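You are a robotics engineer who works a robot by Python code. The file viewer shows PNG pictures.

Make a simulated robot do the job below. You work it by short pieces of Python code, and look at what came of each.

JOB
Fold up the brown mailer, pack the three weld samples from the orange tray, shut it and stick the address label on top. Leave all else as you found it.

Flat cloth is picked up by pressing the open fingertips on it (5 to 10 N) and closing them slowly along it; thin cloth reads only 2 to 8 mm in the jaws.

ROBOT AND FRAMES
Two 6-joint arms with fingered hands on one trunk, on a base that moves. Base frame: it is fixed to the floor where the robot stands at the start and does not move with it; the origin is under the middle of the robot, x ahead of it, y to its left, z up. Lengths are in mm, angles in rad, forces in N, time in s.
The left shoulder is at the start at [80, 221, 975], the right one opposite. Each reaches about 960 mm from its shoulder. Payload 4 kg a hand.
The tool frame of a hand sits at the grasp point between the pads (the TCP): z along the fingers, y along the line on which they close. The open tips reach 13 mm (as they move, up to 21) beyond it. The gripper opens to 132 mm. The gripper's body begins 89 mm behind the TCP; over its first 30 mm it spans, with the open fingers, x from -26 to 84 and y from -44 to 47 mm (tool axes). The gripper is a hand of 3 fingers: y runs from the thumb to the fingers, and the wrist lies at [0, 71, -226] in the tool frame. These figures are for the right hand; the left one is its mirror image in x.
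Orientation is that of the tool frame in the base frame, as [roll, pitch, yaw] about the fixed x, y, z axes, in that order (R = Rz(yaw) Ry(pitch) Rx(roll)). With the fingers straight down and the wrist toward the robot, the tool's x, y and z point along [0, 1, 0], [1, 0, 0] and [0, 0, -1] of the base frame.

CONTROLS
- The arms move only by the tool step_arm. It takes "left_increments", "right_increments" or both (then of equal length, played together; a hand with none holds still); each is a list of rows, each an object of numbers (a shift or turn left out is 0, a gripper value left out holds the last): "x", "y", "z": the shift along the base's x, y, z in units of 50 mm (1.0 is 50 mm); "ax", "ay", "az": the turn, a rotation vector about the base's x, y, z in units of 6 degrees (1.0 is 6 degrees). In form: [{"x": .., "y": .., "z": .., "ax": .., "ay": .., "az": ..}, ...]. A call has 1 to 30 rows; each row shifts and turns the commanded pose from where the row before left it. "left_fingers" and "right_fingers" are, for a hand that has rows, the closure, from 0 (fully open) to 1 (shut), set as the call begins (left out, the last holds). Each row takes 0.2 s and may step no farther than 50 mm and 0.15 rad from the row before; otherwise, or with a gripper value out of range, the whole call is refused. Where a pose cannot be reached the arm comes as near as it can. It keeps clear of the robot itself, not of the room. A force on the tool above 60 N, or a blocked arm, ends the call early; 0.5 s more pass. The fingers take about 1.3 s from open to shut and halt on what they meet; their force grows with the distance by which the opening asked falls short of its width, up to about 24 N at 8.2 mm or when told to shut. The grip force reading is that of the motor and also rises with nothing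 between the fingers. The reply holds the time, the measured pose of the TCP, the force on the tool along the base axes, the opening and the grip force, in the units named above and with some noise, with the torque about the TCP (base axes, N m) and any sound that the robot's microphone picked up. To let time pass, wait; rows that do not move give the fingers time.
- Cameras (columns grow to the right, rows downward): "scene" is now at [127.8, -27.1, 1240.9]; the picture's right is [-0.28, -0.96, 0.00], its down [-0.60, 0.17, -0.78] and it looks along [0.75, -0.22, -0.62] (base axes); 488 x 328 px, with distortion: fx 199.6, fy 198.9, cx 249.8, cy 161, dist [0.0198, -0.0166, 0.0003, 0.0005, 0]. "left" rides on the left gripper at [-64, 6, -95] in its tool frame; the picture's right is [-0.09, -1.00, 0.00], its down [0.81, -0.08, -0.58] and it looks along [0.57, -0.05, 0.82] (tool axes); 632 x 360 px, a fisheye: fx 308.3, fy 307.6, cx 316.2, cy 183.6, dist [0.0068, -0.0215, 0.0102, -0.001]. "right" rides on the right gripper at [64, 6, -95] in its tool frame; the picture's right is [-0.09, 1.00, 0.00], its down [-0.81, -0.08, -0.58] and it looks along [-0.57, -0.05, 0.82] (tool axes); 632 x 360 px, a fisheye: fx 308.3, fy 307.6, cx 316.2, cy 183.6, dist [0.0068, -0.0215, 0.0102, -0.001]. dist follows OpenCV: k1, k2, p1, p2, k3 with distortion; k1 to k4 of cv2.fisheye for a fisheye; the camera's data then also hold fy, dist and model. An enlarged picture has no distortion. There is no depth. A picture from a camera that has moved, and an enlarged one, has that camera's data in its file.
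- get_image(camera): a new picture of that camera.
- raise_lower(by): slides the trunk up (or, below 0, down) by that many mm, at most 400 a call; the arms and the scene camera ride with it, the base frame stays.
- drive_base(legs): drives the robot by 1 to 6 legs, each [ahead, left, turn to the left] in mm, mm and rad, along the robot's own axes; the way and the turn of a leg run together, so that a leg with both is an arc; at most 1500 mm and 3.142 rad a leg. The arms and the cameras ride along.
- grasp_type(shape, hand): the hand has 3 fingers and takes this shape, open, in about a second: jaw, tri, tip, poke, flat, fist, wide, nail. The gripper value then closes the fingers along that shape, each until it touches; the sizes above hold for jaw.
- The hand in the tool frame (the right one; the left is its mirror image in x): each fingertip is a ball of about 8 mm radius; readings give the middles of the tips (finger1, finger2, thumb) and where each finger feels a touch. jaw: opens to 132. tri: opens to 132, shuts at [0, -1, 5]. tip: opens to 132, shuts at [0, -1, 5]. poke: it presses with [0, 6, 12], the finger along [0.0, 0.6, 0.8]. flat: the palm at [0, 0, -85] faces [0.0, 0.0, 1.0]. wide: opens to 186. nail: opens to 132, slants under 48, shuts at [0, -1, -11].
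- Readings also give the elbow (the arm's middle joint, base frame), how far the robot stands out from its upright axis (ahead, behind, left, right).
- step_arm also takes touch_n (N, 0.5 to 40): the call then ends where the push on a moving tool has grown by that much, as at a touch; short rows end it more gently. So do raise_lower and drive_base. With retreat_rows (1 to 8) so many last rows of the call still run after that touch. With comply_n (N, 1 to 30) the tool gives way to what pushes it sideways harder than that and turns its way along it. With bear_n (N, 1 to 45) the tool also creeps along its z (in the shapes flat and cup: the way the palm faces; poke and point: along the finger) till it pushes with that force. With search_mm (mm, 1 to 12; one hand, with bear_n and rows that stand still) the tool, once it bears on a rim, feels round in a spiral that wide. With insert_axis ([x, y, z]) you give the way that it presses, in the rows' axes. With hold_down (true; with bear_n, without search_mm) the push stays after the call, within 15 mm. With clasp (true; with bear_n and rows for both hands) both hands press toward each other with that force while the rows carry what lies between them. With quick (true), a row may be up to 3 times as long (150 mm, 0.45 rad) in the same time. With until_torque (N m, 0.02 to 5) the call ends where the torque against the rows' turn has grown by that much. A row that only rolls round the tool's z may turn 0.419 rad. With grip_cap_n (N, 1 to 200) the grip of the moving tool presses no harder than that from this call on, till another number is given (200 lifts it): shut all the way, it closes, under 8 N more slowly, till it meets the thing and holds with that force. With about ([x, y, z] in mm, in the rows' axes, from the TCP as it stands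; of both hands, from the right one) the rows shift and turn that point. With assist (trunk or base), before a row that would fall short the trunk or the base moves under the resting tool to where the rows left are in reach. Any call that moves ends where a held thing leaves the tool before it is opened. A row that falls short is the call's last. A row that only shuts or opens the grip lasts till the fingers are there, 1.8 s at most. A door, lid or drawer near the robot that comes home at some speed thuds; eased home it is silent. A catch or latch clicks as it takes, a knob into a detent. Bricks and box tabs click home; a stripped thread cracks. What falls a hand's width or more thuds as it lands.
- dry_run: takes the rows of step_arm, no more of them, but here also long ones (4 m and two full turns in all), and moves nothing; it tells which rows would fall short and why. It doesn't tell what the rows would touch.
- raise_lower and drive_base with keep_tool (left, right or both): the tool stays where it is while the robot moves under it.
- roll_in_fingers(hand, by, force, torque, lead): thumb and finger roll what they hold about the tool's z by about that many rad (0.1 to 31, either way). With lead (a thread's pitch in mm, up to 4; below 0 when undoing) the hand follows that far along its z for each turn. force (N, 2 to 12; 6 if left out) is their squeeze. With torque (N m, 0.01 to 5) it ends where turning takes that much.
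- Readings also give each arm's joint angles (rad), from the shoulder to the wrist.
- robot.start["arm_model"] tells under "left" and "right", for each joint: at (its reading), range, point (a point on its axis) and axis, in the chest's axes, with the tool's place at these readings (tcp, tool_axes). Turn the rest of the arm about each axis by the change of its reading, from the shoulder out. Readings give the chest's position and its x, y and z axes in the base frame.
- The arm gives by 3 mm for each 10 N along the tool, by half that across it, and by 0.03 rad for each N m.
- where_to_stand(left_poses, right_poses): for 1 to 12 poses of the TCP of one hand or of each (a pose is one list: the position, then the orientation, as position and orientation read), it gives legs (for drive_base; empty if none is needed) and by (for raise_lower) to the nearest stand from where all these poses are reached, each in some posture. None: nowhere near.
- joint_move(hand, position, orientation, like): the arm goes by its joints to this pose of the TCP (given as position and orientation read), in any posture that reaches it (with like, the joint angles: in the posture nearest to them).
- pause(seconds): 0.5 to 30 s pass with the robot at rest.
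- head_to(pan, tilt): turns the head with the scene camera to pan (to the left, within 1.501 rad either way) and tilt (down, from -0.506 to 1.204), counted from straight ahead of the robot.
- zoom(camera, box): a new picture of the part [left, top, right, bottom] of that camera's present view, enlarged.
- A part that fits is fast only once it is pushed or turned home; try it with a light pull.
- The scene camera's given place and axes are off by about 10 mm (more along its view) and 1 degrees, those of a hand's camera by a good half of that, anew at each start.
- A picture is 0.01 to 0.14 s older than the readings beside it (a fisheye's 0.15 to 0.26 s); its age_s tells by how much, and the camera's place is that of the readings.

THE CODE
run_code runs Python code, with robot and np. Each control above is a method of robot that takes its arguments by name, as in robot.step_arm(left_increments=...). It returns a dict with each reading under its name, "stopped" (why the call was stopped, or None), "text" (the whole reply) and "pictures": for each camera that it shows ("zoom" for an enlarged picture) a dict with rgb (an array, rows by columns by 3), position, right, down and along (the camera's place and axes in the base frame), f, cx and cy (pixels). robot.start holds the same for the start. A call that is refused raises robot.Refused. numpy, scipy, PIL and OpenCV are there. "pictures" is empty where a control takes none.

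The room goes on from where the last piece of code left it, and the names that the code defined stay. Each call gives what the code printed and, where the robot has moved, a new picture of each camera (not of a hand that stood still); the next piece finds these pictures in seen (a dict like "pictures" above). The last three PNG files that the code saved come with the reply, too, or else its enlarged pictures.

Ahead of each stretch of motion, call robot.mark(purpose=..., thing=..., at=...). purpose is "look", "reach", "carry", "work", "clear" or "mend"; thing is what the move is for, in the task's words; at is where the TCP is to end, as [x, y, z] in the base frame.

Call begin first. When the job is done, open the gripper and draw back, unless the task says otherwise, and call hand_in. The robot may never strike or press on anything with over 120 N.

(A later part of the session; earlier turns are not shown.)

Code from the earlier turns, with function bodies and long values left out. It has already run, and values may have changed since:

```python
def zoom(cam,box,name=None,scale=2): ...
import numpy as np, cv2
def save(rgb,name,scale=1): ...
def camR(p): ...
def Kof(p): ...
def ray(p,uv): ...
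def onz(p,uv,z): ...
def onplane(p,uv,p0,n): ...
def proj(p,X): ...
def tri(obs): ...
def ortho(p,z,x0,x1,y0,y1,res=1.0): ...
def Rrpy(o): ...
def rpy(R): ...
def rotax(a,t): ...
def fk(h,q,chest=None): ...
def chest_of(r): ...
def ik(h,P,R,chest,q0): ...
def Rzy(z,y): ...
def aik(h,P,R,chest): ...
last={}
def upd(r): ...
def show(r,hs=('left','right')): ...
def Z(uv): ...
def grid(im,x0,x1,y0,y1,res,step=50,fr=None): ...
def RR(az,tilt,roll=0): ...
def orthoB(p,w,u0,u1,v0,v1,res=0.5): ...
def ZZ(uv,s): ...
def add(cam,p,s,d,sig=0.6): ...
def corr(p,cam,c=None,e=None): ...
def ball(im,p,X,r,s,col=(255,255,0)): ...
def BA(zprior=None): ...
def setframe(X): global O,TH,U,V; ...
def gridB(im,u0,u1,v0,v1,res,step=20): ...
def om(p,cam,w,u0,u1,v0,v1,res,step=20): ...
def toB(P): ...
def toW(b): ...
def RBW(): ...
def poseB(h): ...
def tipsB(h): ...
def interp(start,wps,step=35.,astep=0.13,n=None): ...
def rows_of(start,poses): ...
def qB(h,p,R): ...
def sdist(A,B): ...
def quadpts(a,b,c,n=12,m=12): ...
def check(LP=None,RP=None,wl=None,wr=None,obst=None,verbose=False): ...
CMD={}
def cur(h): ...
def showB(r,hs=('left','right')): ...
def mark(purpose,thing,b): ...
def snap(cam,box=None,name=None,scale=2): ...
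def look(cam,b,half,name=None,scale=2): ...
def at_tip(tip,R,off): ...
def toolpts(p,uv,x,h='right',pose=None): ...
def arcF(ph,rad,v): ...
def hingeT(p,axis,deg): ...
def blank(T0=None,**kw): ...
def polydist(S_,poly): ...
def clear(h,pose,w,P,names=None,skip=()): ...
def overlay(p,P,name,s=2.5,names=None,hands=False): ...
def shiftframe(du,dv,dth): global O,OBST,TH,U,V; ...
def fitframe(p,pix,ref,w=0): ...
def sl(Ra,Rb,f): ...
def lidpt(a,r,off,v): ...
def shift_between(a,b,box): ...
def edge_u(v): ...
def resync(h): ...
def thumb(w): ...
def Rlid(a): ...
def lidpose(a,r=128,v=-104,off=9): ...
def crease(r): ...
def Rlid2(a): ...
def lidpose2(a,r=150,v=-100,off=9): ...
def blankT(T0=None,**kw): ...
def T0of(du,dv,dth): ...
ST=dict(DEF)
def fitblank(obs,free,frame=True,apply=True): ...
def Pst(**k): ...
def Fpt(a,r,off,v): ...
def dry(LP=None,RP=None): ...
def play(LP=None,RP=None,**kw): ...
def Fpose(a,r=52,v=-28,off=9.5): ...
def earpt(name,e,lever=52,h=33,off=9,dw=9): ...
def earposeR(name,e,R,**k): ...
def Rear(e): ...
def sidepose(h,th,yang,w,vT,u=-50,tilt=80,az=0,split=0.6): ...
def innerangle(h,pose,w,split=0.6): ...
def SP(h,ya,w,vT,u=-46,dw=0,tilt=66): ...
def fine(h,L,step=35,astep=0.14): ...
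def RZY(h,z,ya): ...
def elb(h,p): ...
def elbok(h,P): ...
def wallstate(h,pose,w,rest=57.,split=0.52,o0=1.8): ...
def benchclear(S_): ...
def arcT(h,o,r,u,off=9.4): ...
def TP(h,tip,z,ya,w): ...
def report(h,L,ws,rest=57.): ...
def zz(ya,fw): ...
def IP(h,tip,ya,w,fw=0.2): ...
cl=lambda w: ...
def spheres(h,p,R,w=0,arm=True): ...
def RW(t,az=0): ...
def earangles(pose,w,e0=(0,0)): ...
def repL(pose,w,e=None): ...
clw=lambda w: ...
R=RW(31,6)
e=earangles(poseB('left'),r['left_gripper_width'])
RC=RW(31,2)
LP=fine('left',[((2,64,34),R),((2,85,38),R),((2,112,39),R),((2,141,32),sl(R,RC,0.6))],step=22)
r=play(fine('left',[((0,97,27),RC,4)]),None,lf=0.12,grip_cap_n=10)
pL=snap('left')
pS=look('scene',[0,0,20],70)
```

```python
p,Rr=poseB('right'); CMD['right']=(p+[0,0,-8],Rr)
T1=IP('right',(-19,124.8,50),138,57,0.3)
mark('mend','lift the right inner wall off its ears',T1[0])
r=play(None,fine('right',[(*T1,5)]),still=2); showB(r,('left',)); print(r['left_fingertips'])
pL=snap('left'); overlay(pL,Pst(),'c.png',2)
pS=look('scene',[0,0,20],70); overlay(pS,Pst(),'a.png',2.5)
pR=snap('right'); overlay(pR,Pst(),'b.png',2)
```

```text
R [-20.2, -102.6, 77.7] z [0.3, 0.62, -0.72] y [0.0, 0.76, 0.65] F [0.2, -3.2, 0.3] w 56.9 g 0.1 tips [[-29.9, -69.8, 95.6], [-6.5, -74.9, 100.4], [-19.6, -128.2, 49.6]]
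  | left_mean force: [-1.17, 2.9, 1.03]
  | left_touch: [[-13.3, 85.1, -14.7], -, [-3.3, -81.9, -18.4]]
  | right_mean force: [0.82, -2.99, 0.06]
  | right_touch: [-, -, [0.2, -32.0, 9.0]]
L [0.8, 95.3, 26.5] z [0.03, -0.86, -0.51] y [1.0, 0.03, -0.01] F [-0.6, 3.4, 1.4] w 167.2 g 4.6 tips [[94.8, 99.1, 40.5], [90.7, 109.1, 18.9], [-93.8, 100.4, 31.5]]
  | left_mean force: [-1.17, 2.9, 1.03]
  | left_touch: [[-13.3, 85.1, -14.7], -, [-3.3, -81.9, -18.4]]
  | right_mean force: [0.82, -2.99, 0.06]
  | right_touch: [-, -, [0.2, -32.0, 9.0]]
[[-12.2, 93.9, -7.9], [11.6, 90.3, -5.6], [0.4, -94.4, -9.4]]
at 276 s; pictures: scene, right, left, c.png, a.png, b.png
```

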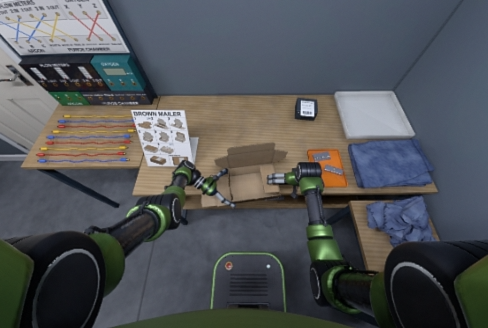

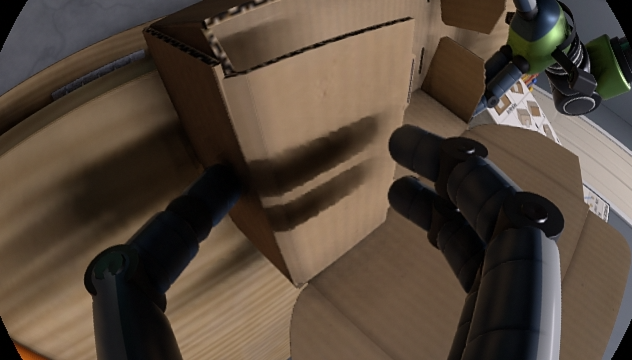

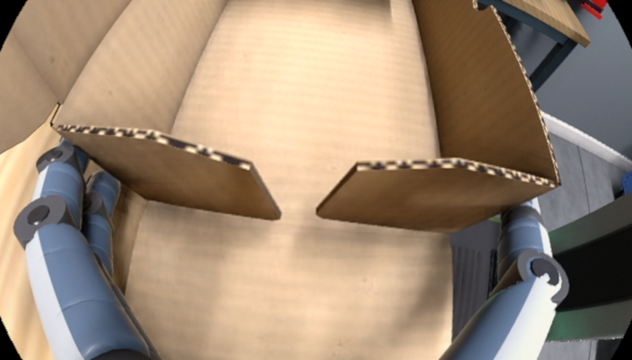

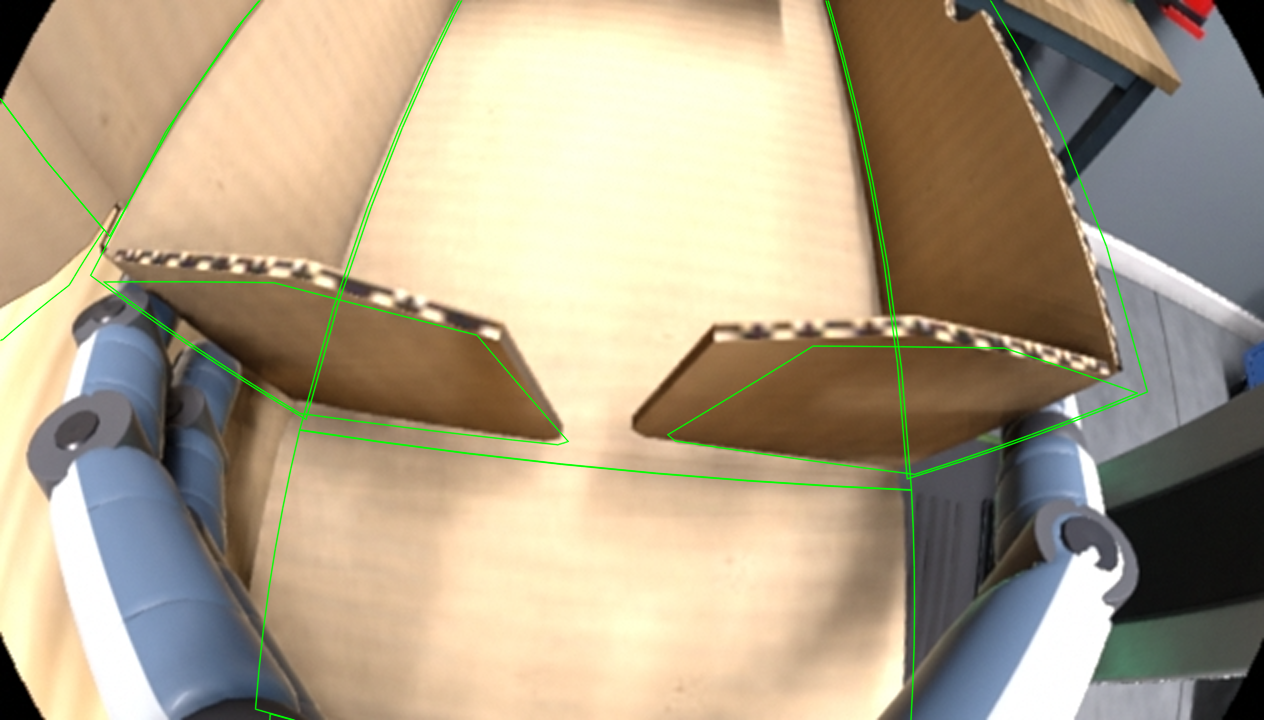

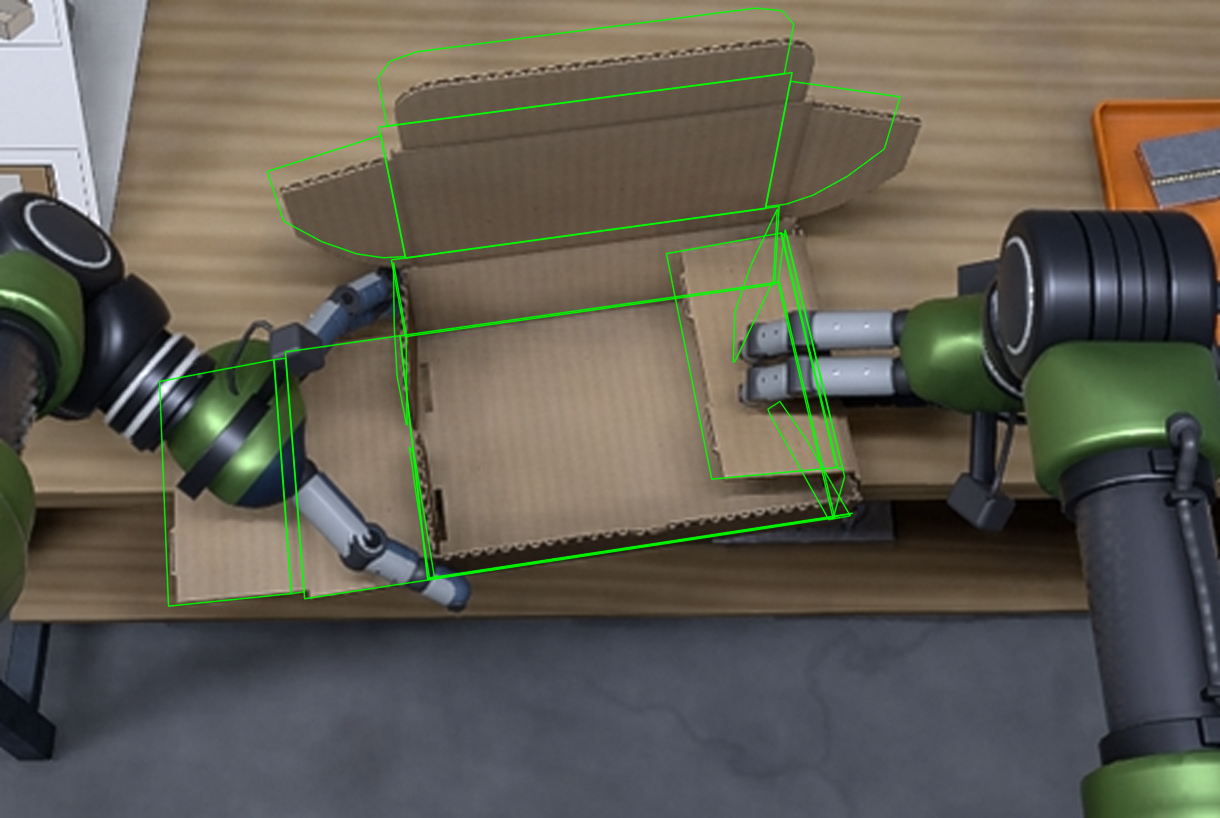

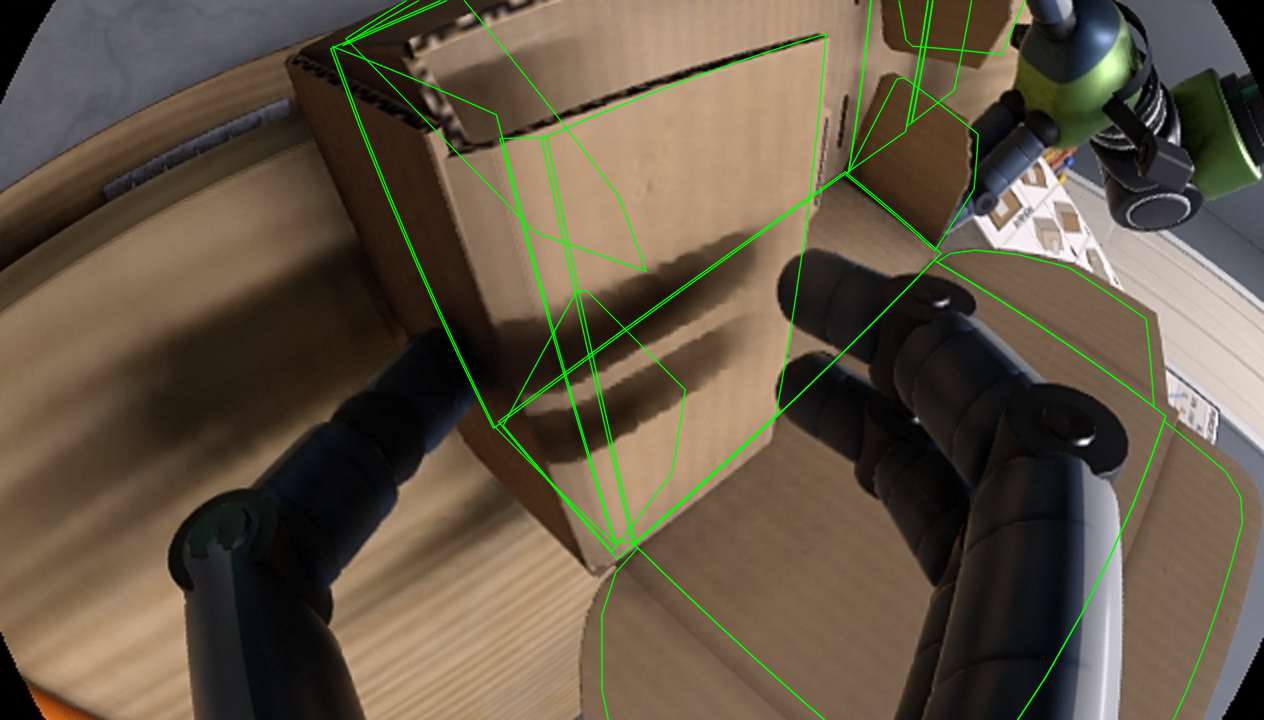

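```python
zL=snap('left',[200,0,420,70],'a.png',1.6)
zR=snap('right',[130,0,300,120],'b.png',1.6)
zS=look('scene',[0,-80,40],42,'c.png',2.5)
```

```text
at 276 s; pictures: a.png, b.png, c.png
```

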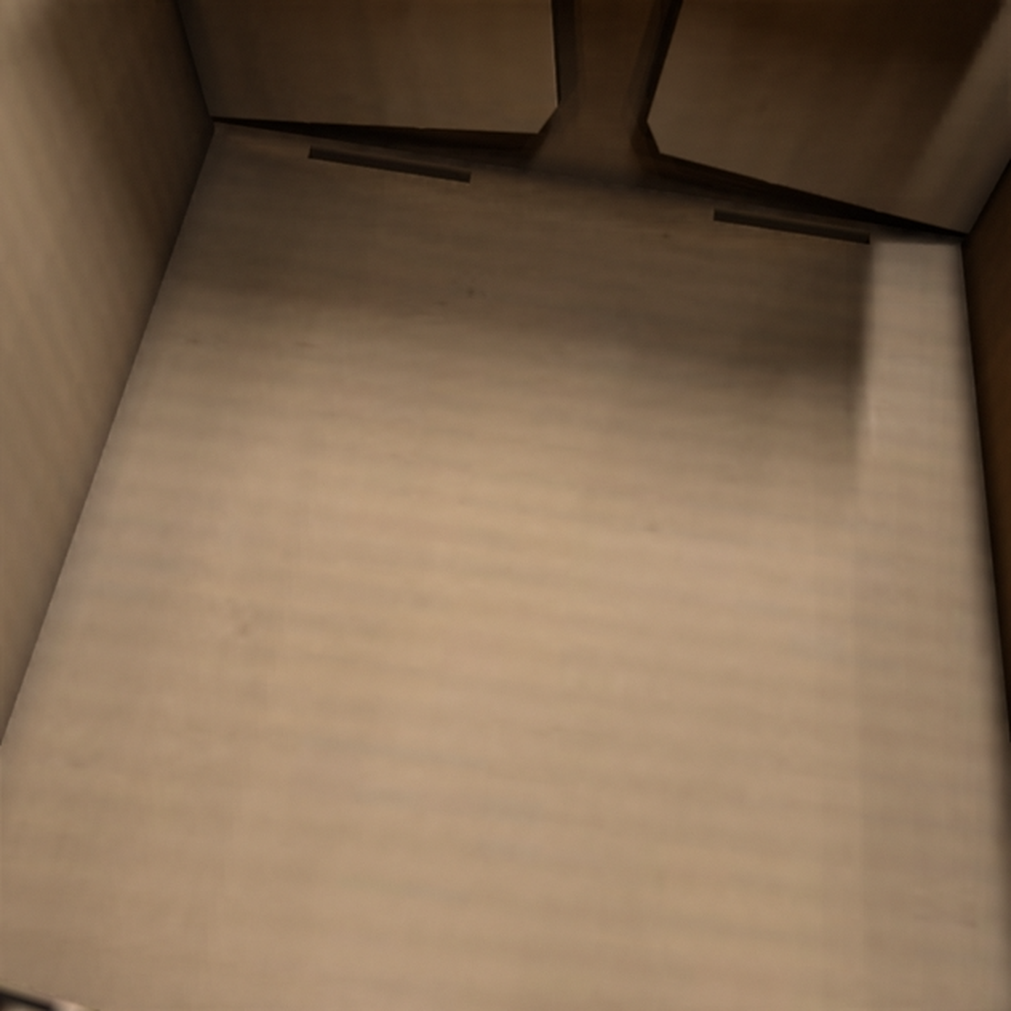

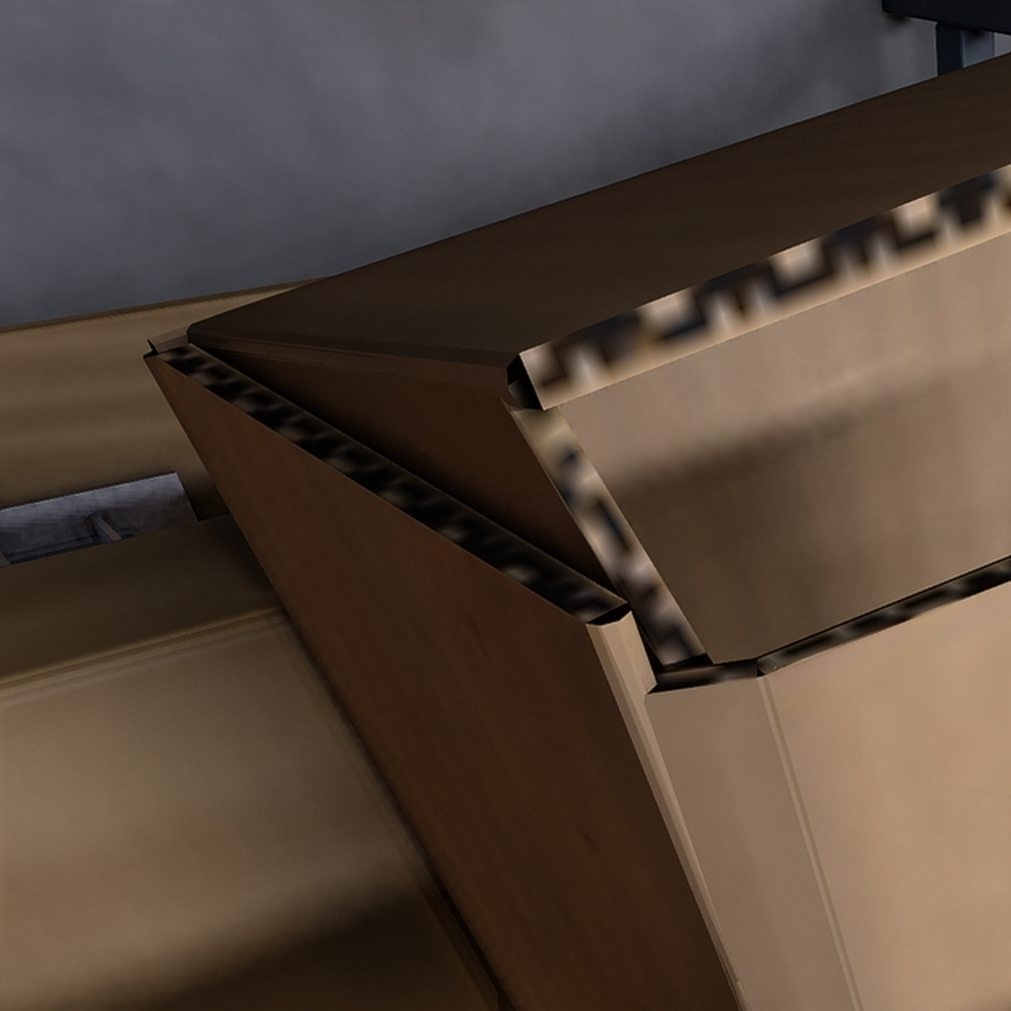

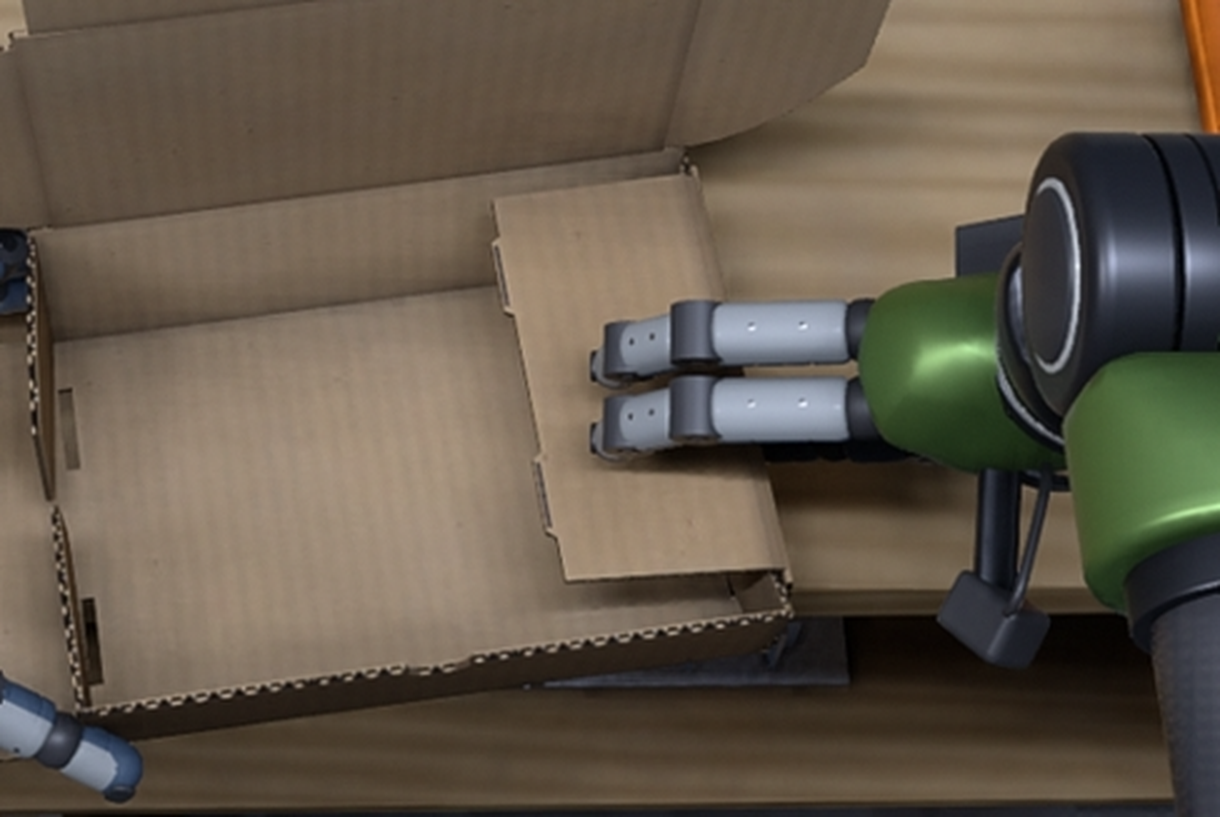

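```python
ST.update(eFR=90,eBR=90,F=81,B=81,oR=90,bR=55,iR=25)
obs=[(zL,1.6,[('base',(39,-109.5),(389,165)),('base',(-39,-109.5),(792,227)),('eBR',(77,-179),(540,133)),('eFR',(-77,-179),(658,152))]),
(zR,1.6,[('F',(-142,-112),(530,380)),('oR',(-75,-183),(605,615)),('oR',(-75,-115),(165,348)),('bR',(-71,-190),(760,668))]),
(zS,2.5,[('iR',(67.5,-257),(494,198)),('iR',(-67.5,-257),(565,580)),('base',(39,109.5),(69,428)),('base',(-39,109.5),(92,640)),('F',(-142,112),(85,715)),('F',(-142,-112),(787,610)),('B',(143,-104),(668,146)),('B',(143,104),(50,226))])]
fitblank(obs,['F','B','oR','bR','iR'])
showB(last)
mark('work','squeeze the front and back walls upright',cur('left')[0]+[0,-3,1])
r=play(fine('left',[(cur('left')[0]+[0,-3,1],RC,5)]),None,lf=0.3,grip_cap_n=10,still=2); showB(r,('right',))
ST.update(F=90,B=90)
zL=snap('left',[200,0,420,70]); overlay(zL,Pst(),'a.png',1.6)
pL=snap('left'); overlay(pL,Pst(),'c.png',2)
pR=snap('right'); overlay(pR,Pst(),'b.png',2)
```

```text
frame [ 0.  -6.6 -0.4] {'F': 80.5, 'B': 83.5, 'oR': 89.5, 'bR': 69.8, 'iR': 15.7} resid mm [3.0, 1.0, 5.6, 7.8, 3.4, 1.9, 4.9, 0.6, 1.0, 1.1, 0.1, 0.5, 0.7, 1.4, 3.1, 2.4]
L [0.0, 101.9, 26.5] z [0.03, -0.86, -0.51] y [1.0, 0.04, -0.01] F [-0.7, 3.4, 1.4] w 167.2 g 4.6 tips [[93.9, 106.3, 40.5], [89.8, 116.3, 18.9], [-94.6, 106.3, 31.5]]
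R [-19.5, -96.2, 77.7] z [0.29, 0.63, -0.72] y [-0.0, 0.76, 0.65] F [0.2, -3.2, 0.3] w 56.9 g 0.1 tips [[-29.5, -63.5, 95.6], [-6.0, -68.4, 100.4], [-18.7, -121.8, 49.6]]
  | left_mean force: [-1.17, 2.9, 1.03]
  | left_touch: [[-13.3, 85.1, -14.7], -, [-3.3, -81.9, -18.4]]
  | right_mean force: [0.82, -2.99, 0.06]
  | right_touch: [-, -, [0.2, -32.0, 9.0]]
L [0.6, 100.6, 29.1] z [0.03, -0.86, -0.52] y [1.0, 0.04, -0.0] F [0.2, 7.8, 1.4] w 166.5 g 9.7 tips [[89.7, 102.5, 42.5], [85.0, 111.5, 19.4], [-89.6, 101.8, 32.1]]
  | left_mean force: [-1.91, 7.98, 0.3]
  | left_touch: [[-12.4, 82.1, -15.0], [10.5, 78.6, -1.0], [-0.8, -79.5, -16.6]]
  | right_mean force: [1.44, -7.43, 0.19]
  | right_touch: [-, -, [1.1, -32.8, 8.9]]
R [-21.8, -98.1, 79.6] z [0.29, 0.62, -0.73] y [-0.0, 0.76, 0.65] F [-0.8, -7.9, 0.2] w 57.3 g 0.1 tips [[-31.8, -65.4, 97.3], [-8.3, -70.2, 102.1], [-21.0, -123.8, 51.6]]
  | left_mean force: [-1.91, 7.98, 0.3]
  | left_touch: [[-12.4, 82.1, -15.0], [10.5, 78.6, -1.0], [-0.8, -79.5, -16.6]]
  | right_mean force: [1.44, -7.43, 0.19]
  | right_touch: [-, -, [1.1, -32.8, 8.9]]
at 278 s; pictures: scene, a.png, c.png, b.png
```

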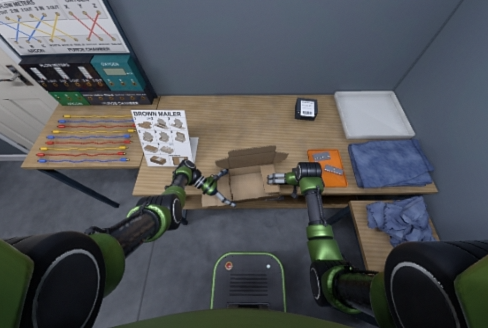

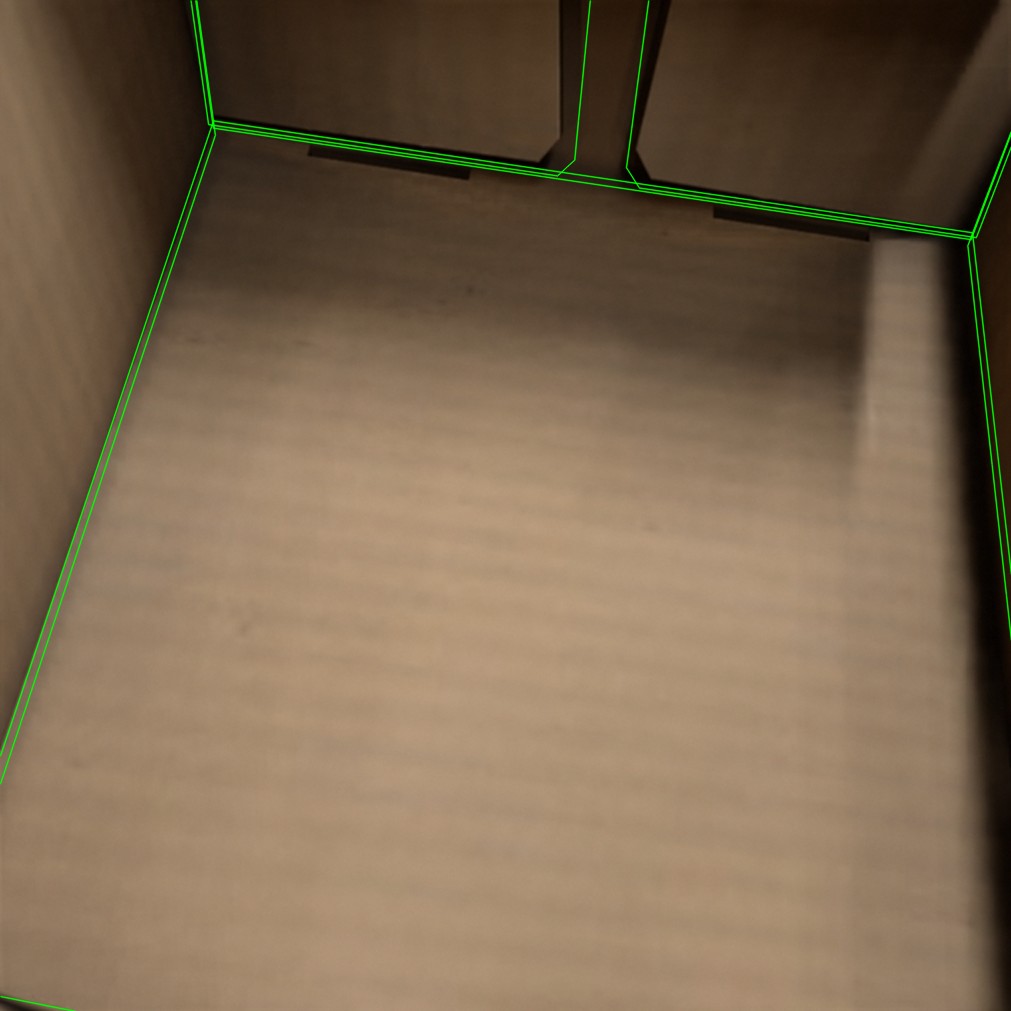

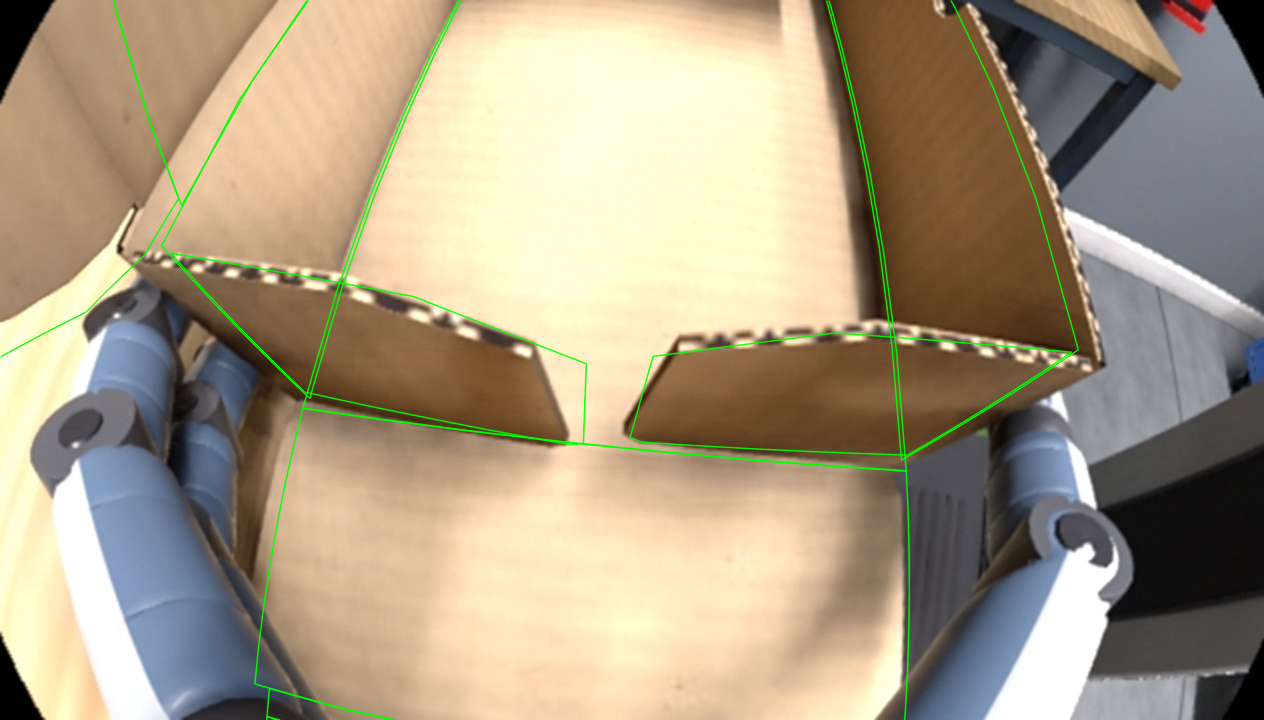

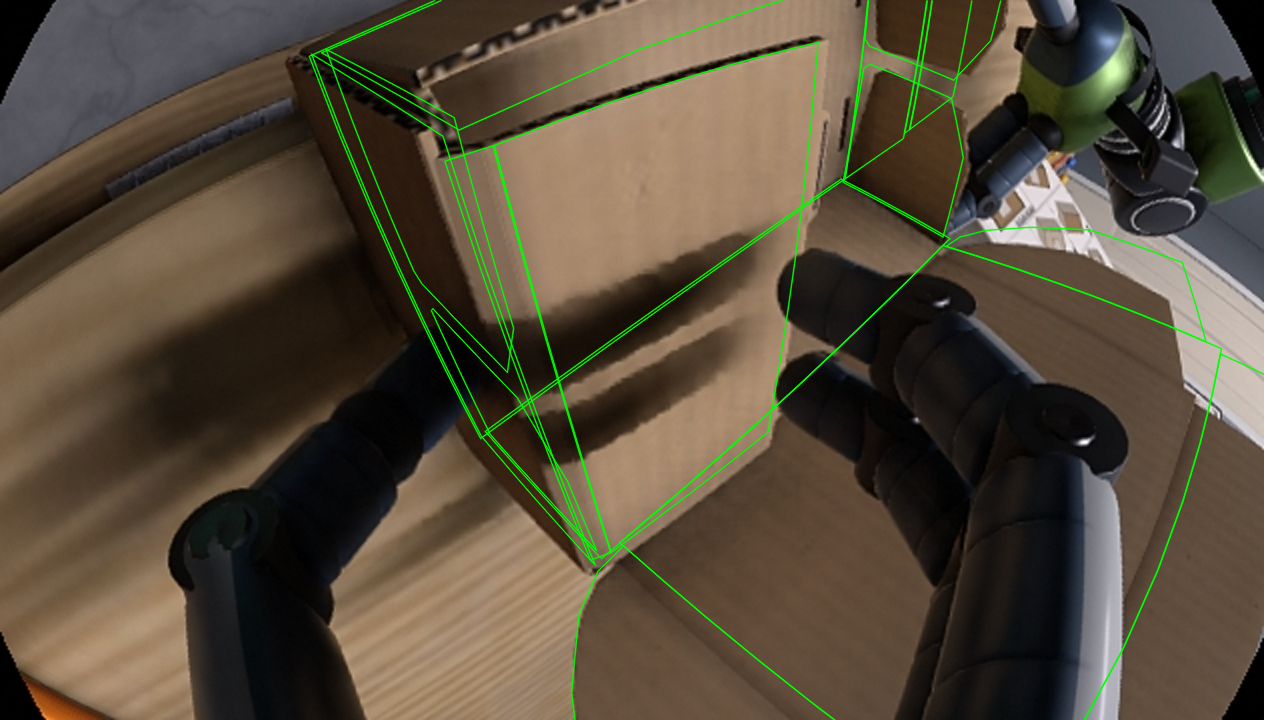

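```python
ST.update(F=88,B=87)
p,Rr=poseB('right'); CMD['right']=(p+[0,1.2,0],Rr)
K2=[(IP('right',(-18,123.2,46),158,57,0.25),57),(IP('right',(-17,123.2,37),170,40,0.22),40),(IP('right',(-16,123.2,30),177,23,0.2),23),(IP('right',(-16,123.2,26),180,8,0.2),8)]
report('right',[k for k,_ in K2],[w for _,w in K2],rest=85)
mark('work','right inner wall of the mailer',K2[-1][0][0])
r=play(None,fine('right',[(*K2[0][0],4)]),touch_n=15)
if not r['stopped']:
    r=play(None,fine('right',[(*K2[1][0],4)]),rf=cl(40))
    print(r['right_fingertips'])
ST.update(bR=85,iR=45)
zL=snap('left',[200,0,420,70]); overlay(zL,Pst(),'a.png',1.6)
pR=snap('right'); overlay(pR,Pst(),'b.png',2)
```

```text
0 o 90 th 99 T [-18.0, -122.0, 47.0] f [-29.0, -54.0, 71.0] [-6.0, -56.0, 76.0] bench 40 min eFR 3.3 hand 137 obst 153 mg 0.62 [60.0, -229.0, -376.0]
1 o 91 th 131 T [-17.0, -122.0, 38.0] f [-28.0, -67.0, 44.0] [-5.0, -68.0, 49.0] bench 31 min eFR 2.8 hand 141 obst 154 mg 0.57 [76.0, -224.0, -375.0]
2 o 92 th 158 T [-16.0, -122.0, 31.0] f [-27.0, -84.0, 30.0] [-4.0, -84.0, 35.0] bench 23 min eFR 2.4 hand 147 obst 152 mg 0.54 [88.0, -219.0, -374.0]
3 o 93 th 181 T [-16.0, -121.0, 27.0] f [-27.0, -99.0, 24.0] [-4.0, -99.0, 29.0] bench 17 min eFR 2.1 hand 147 obst 148 mg 0.54 [91.0, -218.0, -373.0]
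R [-18.1, -91.5, 65.6] z [0.25, 0.36, -0.9] y [0.01, 0.93, 0.37] F [-1.2, -10.1, 5.3] w 56.1 g 0.1 tips [[-28.1, -54.8, 72.3], [-4.5, -57.7, 77.4], [-17.3, -123.8, 48.4]]
  | left_touch: [[-13.2, 79.4, -14.9], [10.0, 77.9, -1.1], [-1.7, -78.1, -14.6]]
  | right_touch: [[15.8, 36.0, 14.5], -, [0.8, -30.2, 5.6]]
R [-17.8, -95.3, 46.5] z [0.22, 0.17, -0.96] y [0.01, 0.98, 0.18] F [0.5, -7.1, 2.3] w 42.5 g 11.1 tips [[-28.4, -70.9, 44.4], [-5.0, -73.8, 50.0], [-17.6, -126.7, 37.9]]
  | left_touch: [[-13.0, 78.3, -15.1], [10.4, 77.1, -0.8], [-2.0, -75.1, -16.4]]
  | right_touch: [[13.6, 21.0, 11.3], -, [-0.5, -25.4, 3.6]]
[[11.9, 23.6, 3.8], [-12.3, 21.8, 3.2], [0.3, -32.4, 3.0]]
at 281 s; pictures: scene, right, a.png, b.png
```

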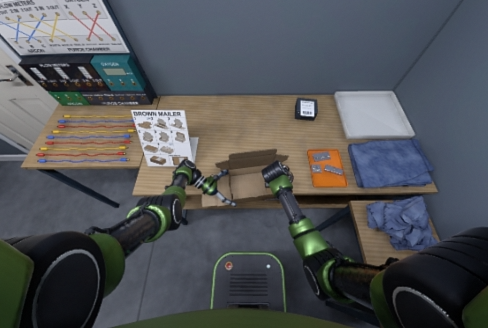

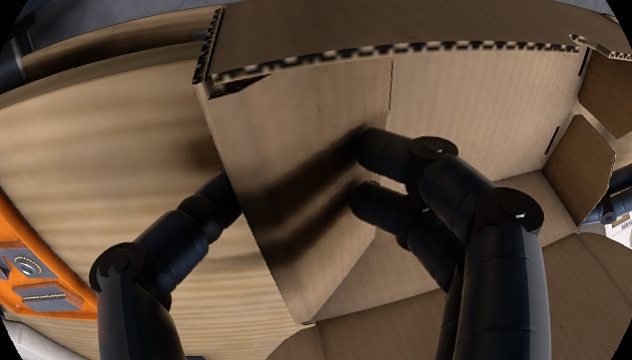

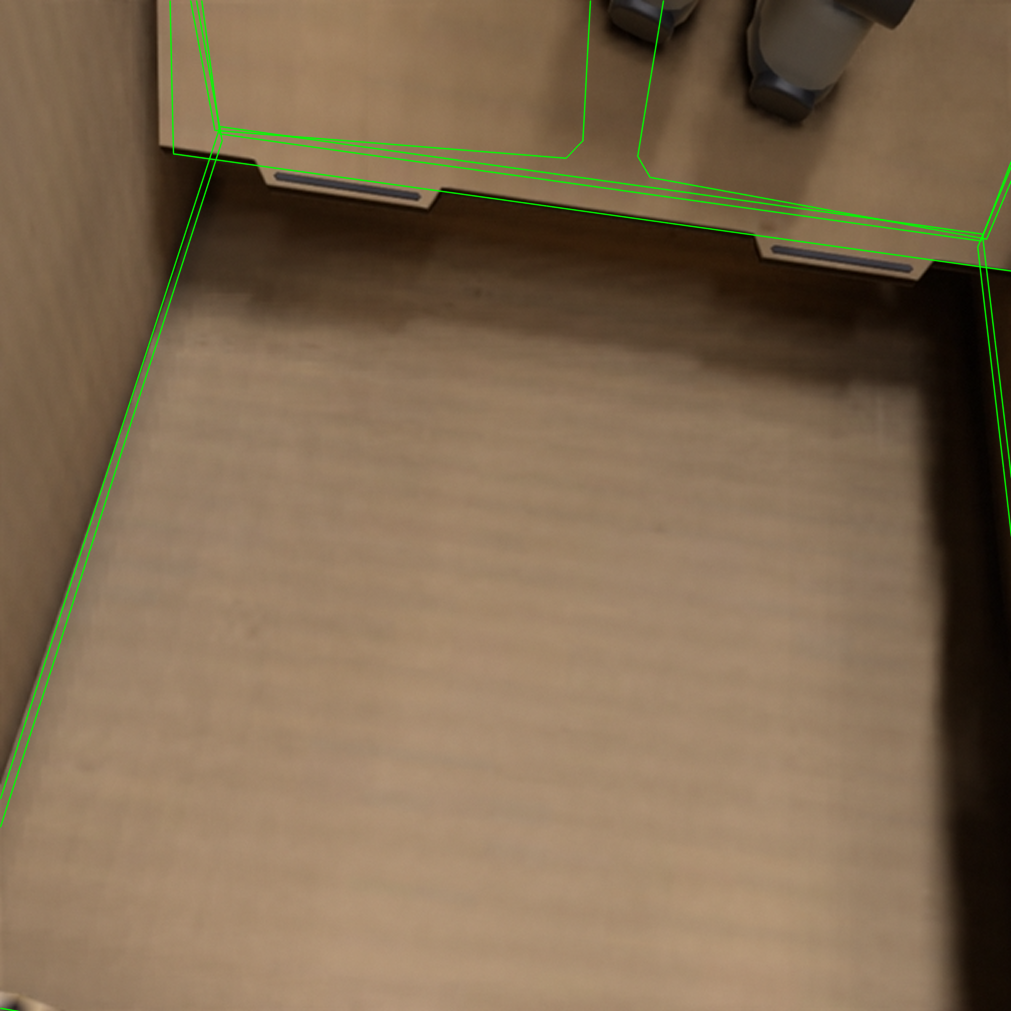

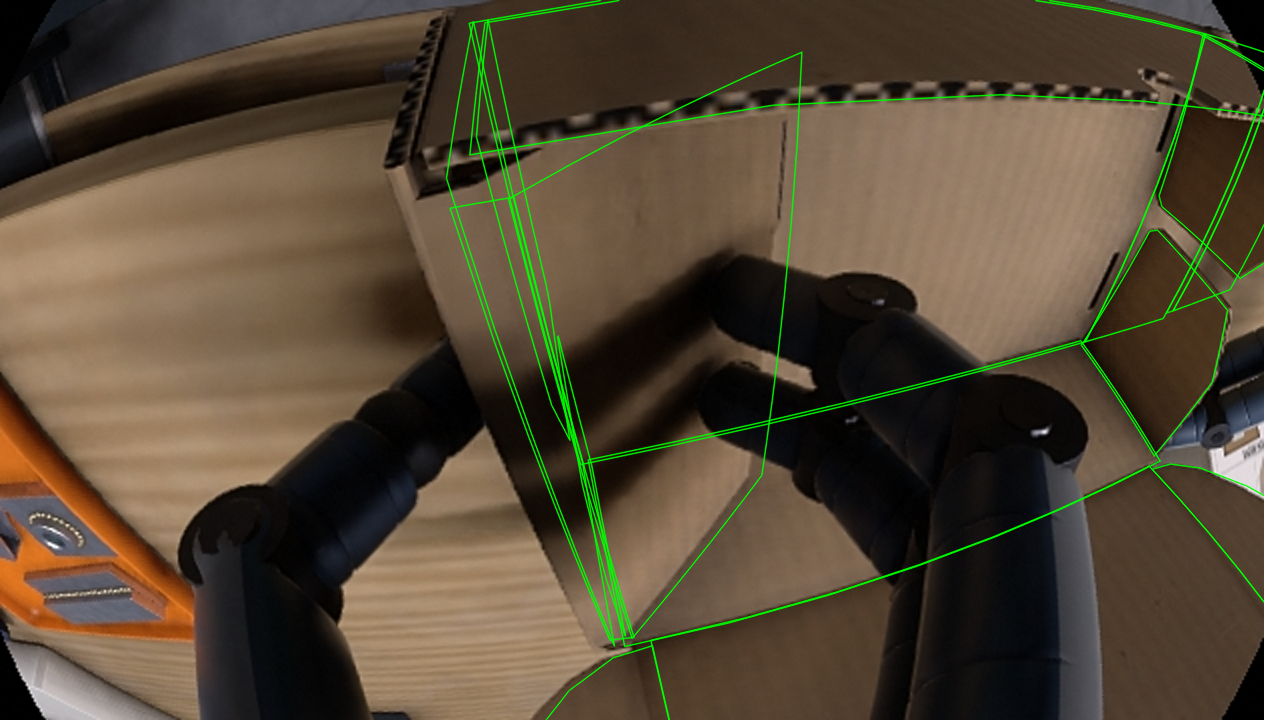

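```python
r=play(None,fine('right',[(*K2[2][0],4)]),rf=cl(22)); print(r['right_fingertips'])
zL=snap('left',[200,0,420,70],'a.png',1.6)
pR=snap('right','b.png' and None); save(pR['rgb'],'b.png',2)
```

```text
R [-16.8, -102.2, 38.9] z [0.2, 0.05, -0.98] y [0.0, 1.0, 0.05] F [-0.2, -6.8, 9.6] w 27.7 g 18.5 tips [[-28.3, -88.8, 34.9], [-4.1, -90.4, 39.5], [-16.7, -121.5, 37.0]]
  | left_touch: [[-12.6, 78.0, -17.1], [10.9, 75.3, -3.0], [-2.3, -76.1, -17.0]]
  | right_touch: [[12.6, 7.5, 4.1], [-10.7, 6.4, 2.6], [0.0, -14.7, 0.6]]
[[12.3, 13.1, 2.3], [-12.4, 11.8, 2.6], [0.1, -19.4, 0.9]]
at 283 s; pictures: scene, right, a.png, b.png
```

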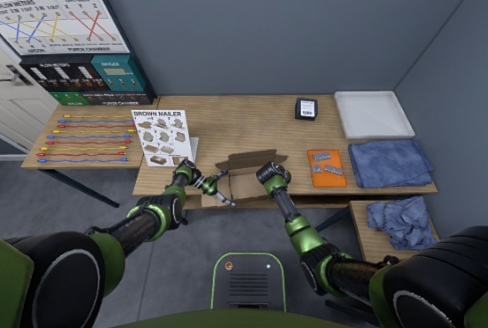

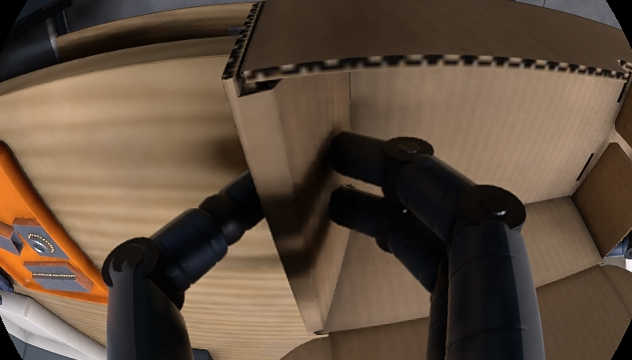

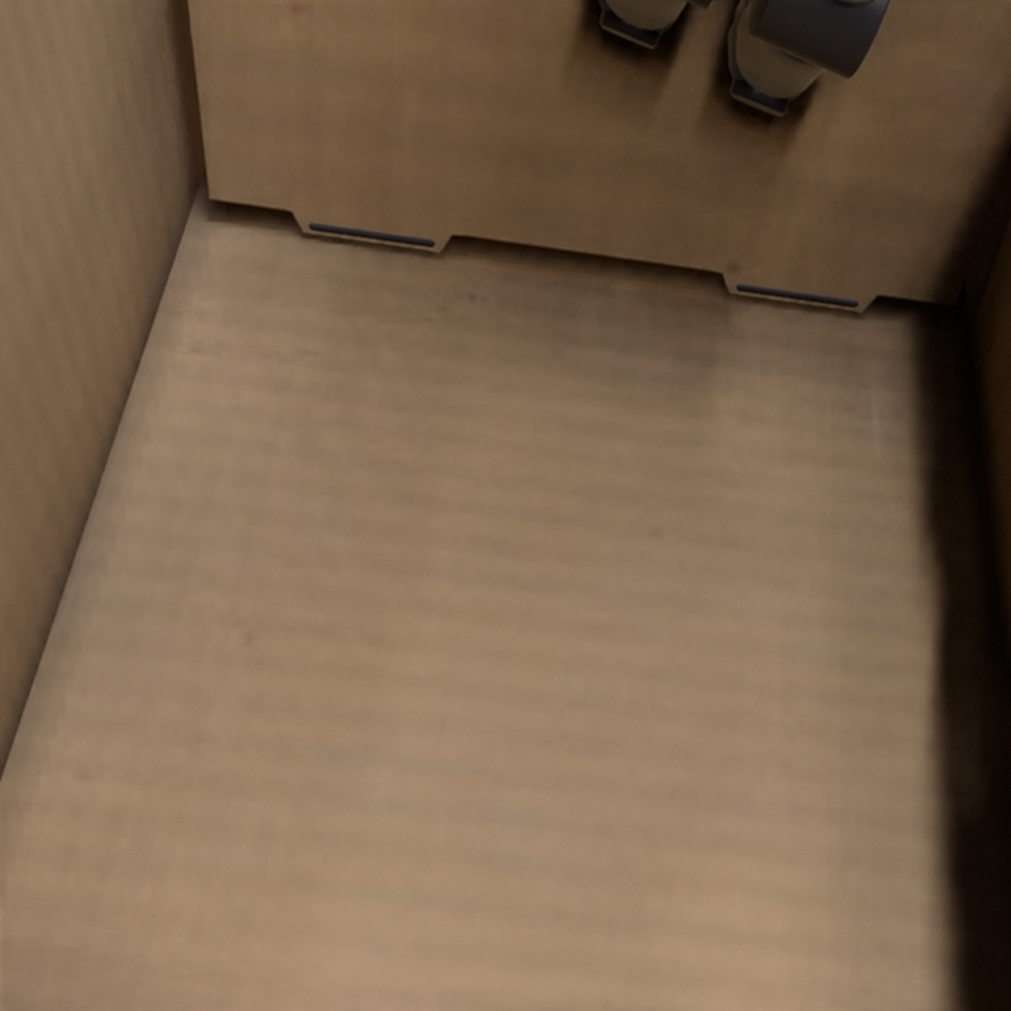

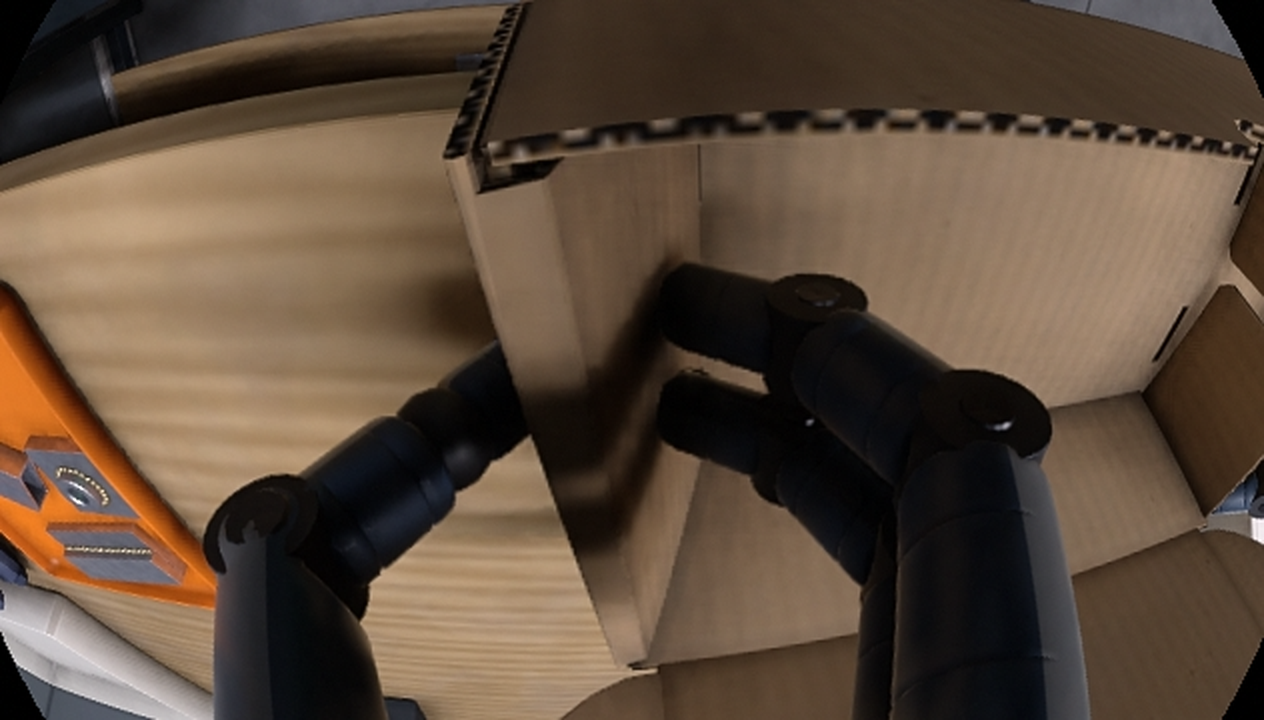

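```python
pc,Rc=cur('right'); print(pc.round(1))
T=(pc+np.array([0,-3.5,6]),IP('right',(-16,123,30),180,8,0.2)[1])
r=play(None,fine('right',[(*T,4)]),rf=1.0,grip_cap_n=24,still=3); print(r['right_fingertips']); print([l for l in r['text'].split('\n') if 'sound' in l or 'click' in l or 'hear' in l])
zL=snap('left',[200,0,420,70],'a.png',1.6)
pR=snap('right'); save(pR['rgb'],'b.png',2)
```

```text
[ -16.5 -102.9   35.2]
R [-16.8, -105.0, 40.6] z [0.2, 0.01, -0.98] y [0.0, 1.0, 0.01] F [-0.0, -2.1, 0.6] w 24.2 g 24.2 tips [[-27.5, -92.0, 34.9], [-4.1, -93.2, 40.7], [-16.6, -124.2, 38.4]]
  | left_mean force: [-1.43, 3.61, 1.5]
  | left_touch: [[-12.5, 77.9, -16.5], [11.6, 75.6, -1.8], [-1.8, -76.3, -16.2]]
  | right_mean force: [0.67, -2.44, 0.89]
  | right_touch: [[12.3, 8.4, 4.8], [-11.0, 6.3, 3.9], [0.6, -13.1, 2.2]]
[[11.7, 13.0, 3.5], [-12.4, 11.8, 2.6], [0.2, -19.2, 2.0]]
[]
at 284 s; pictures: scene, right, a.png, b.png
```

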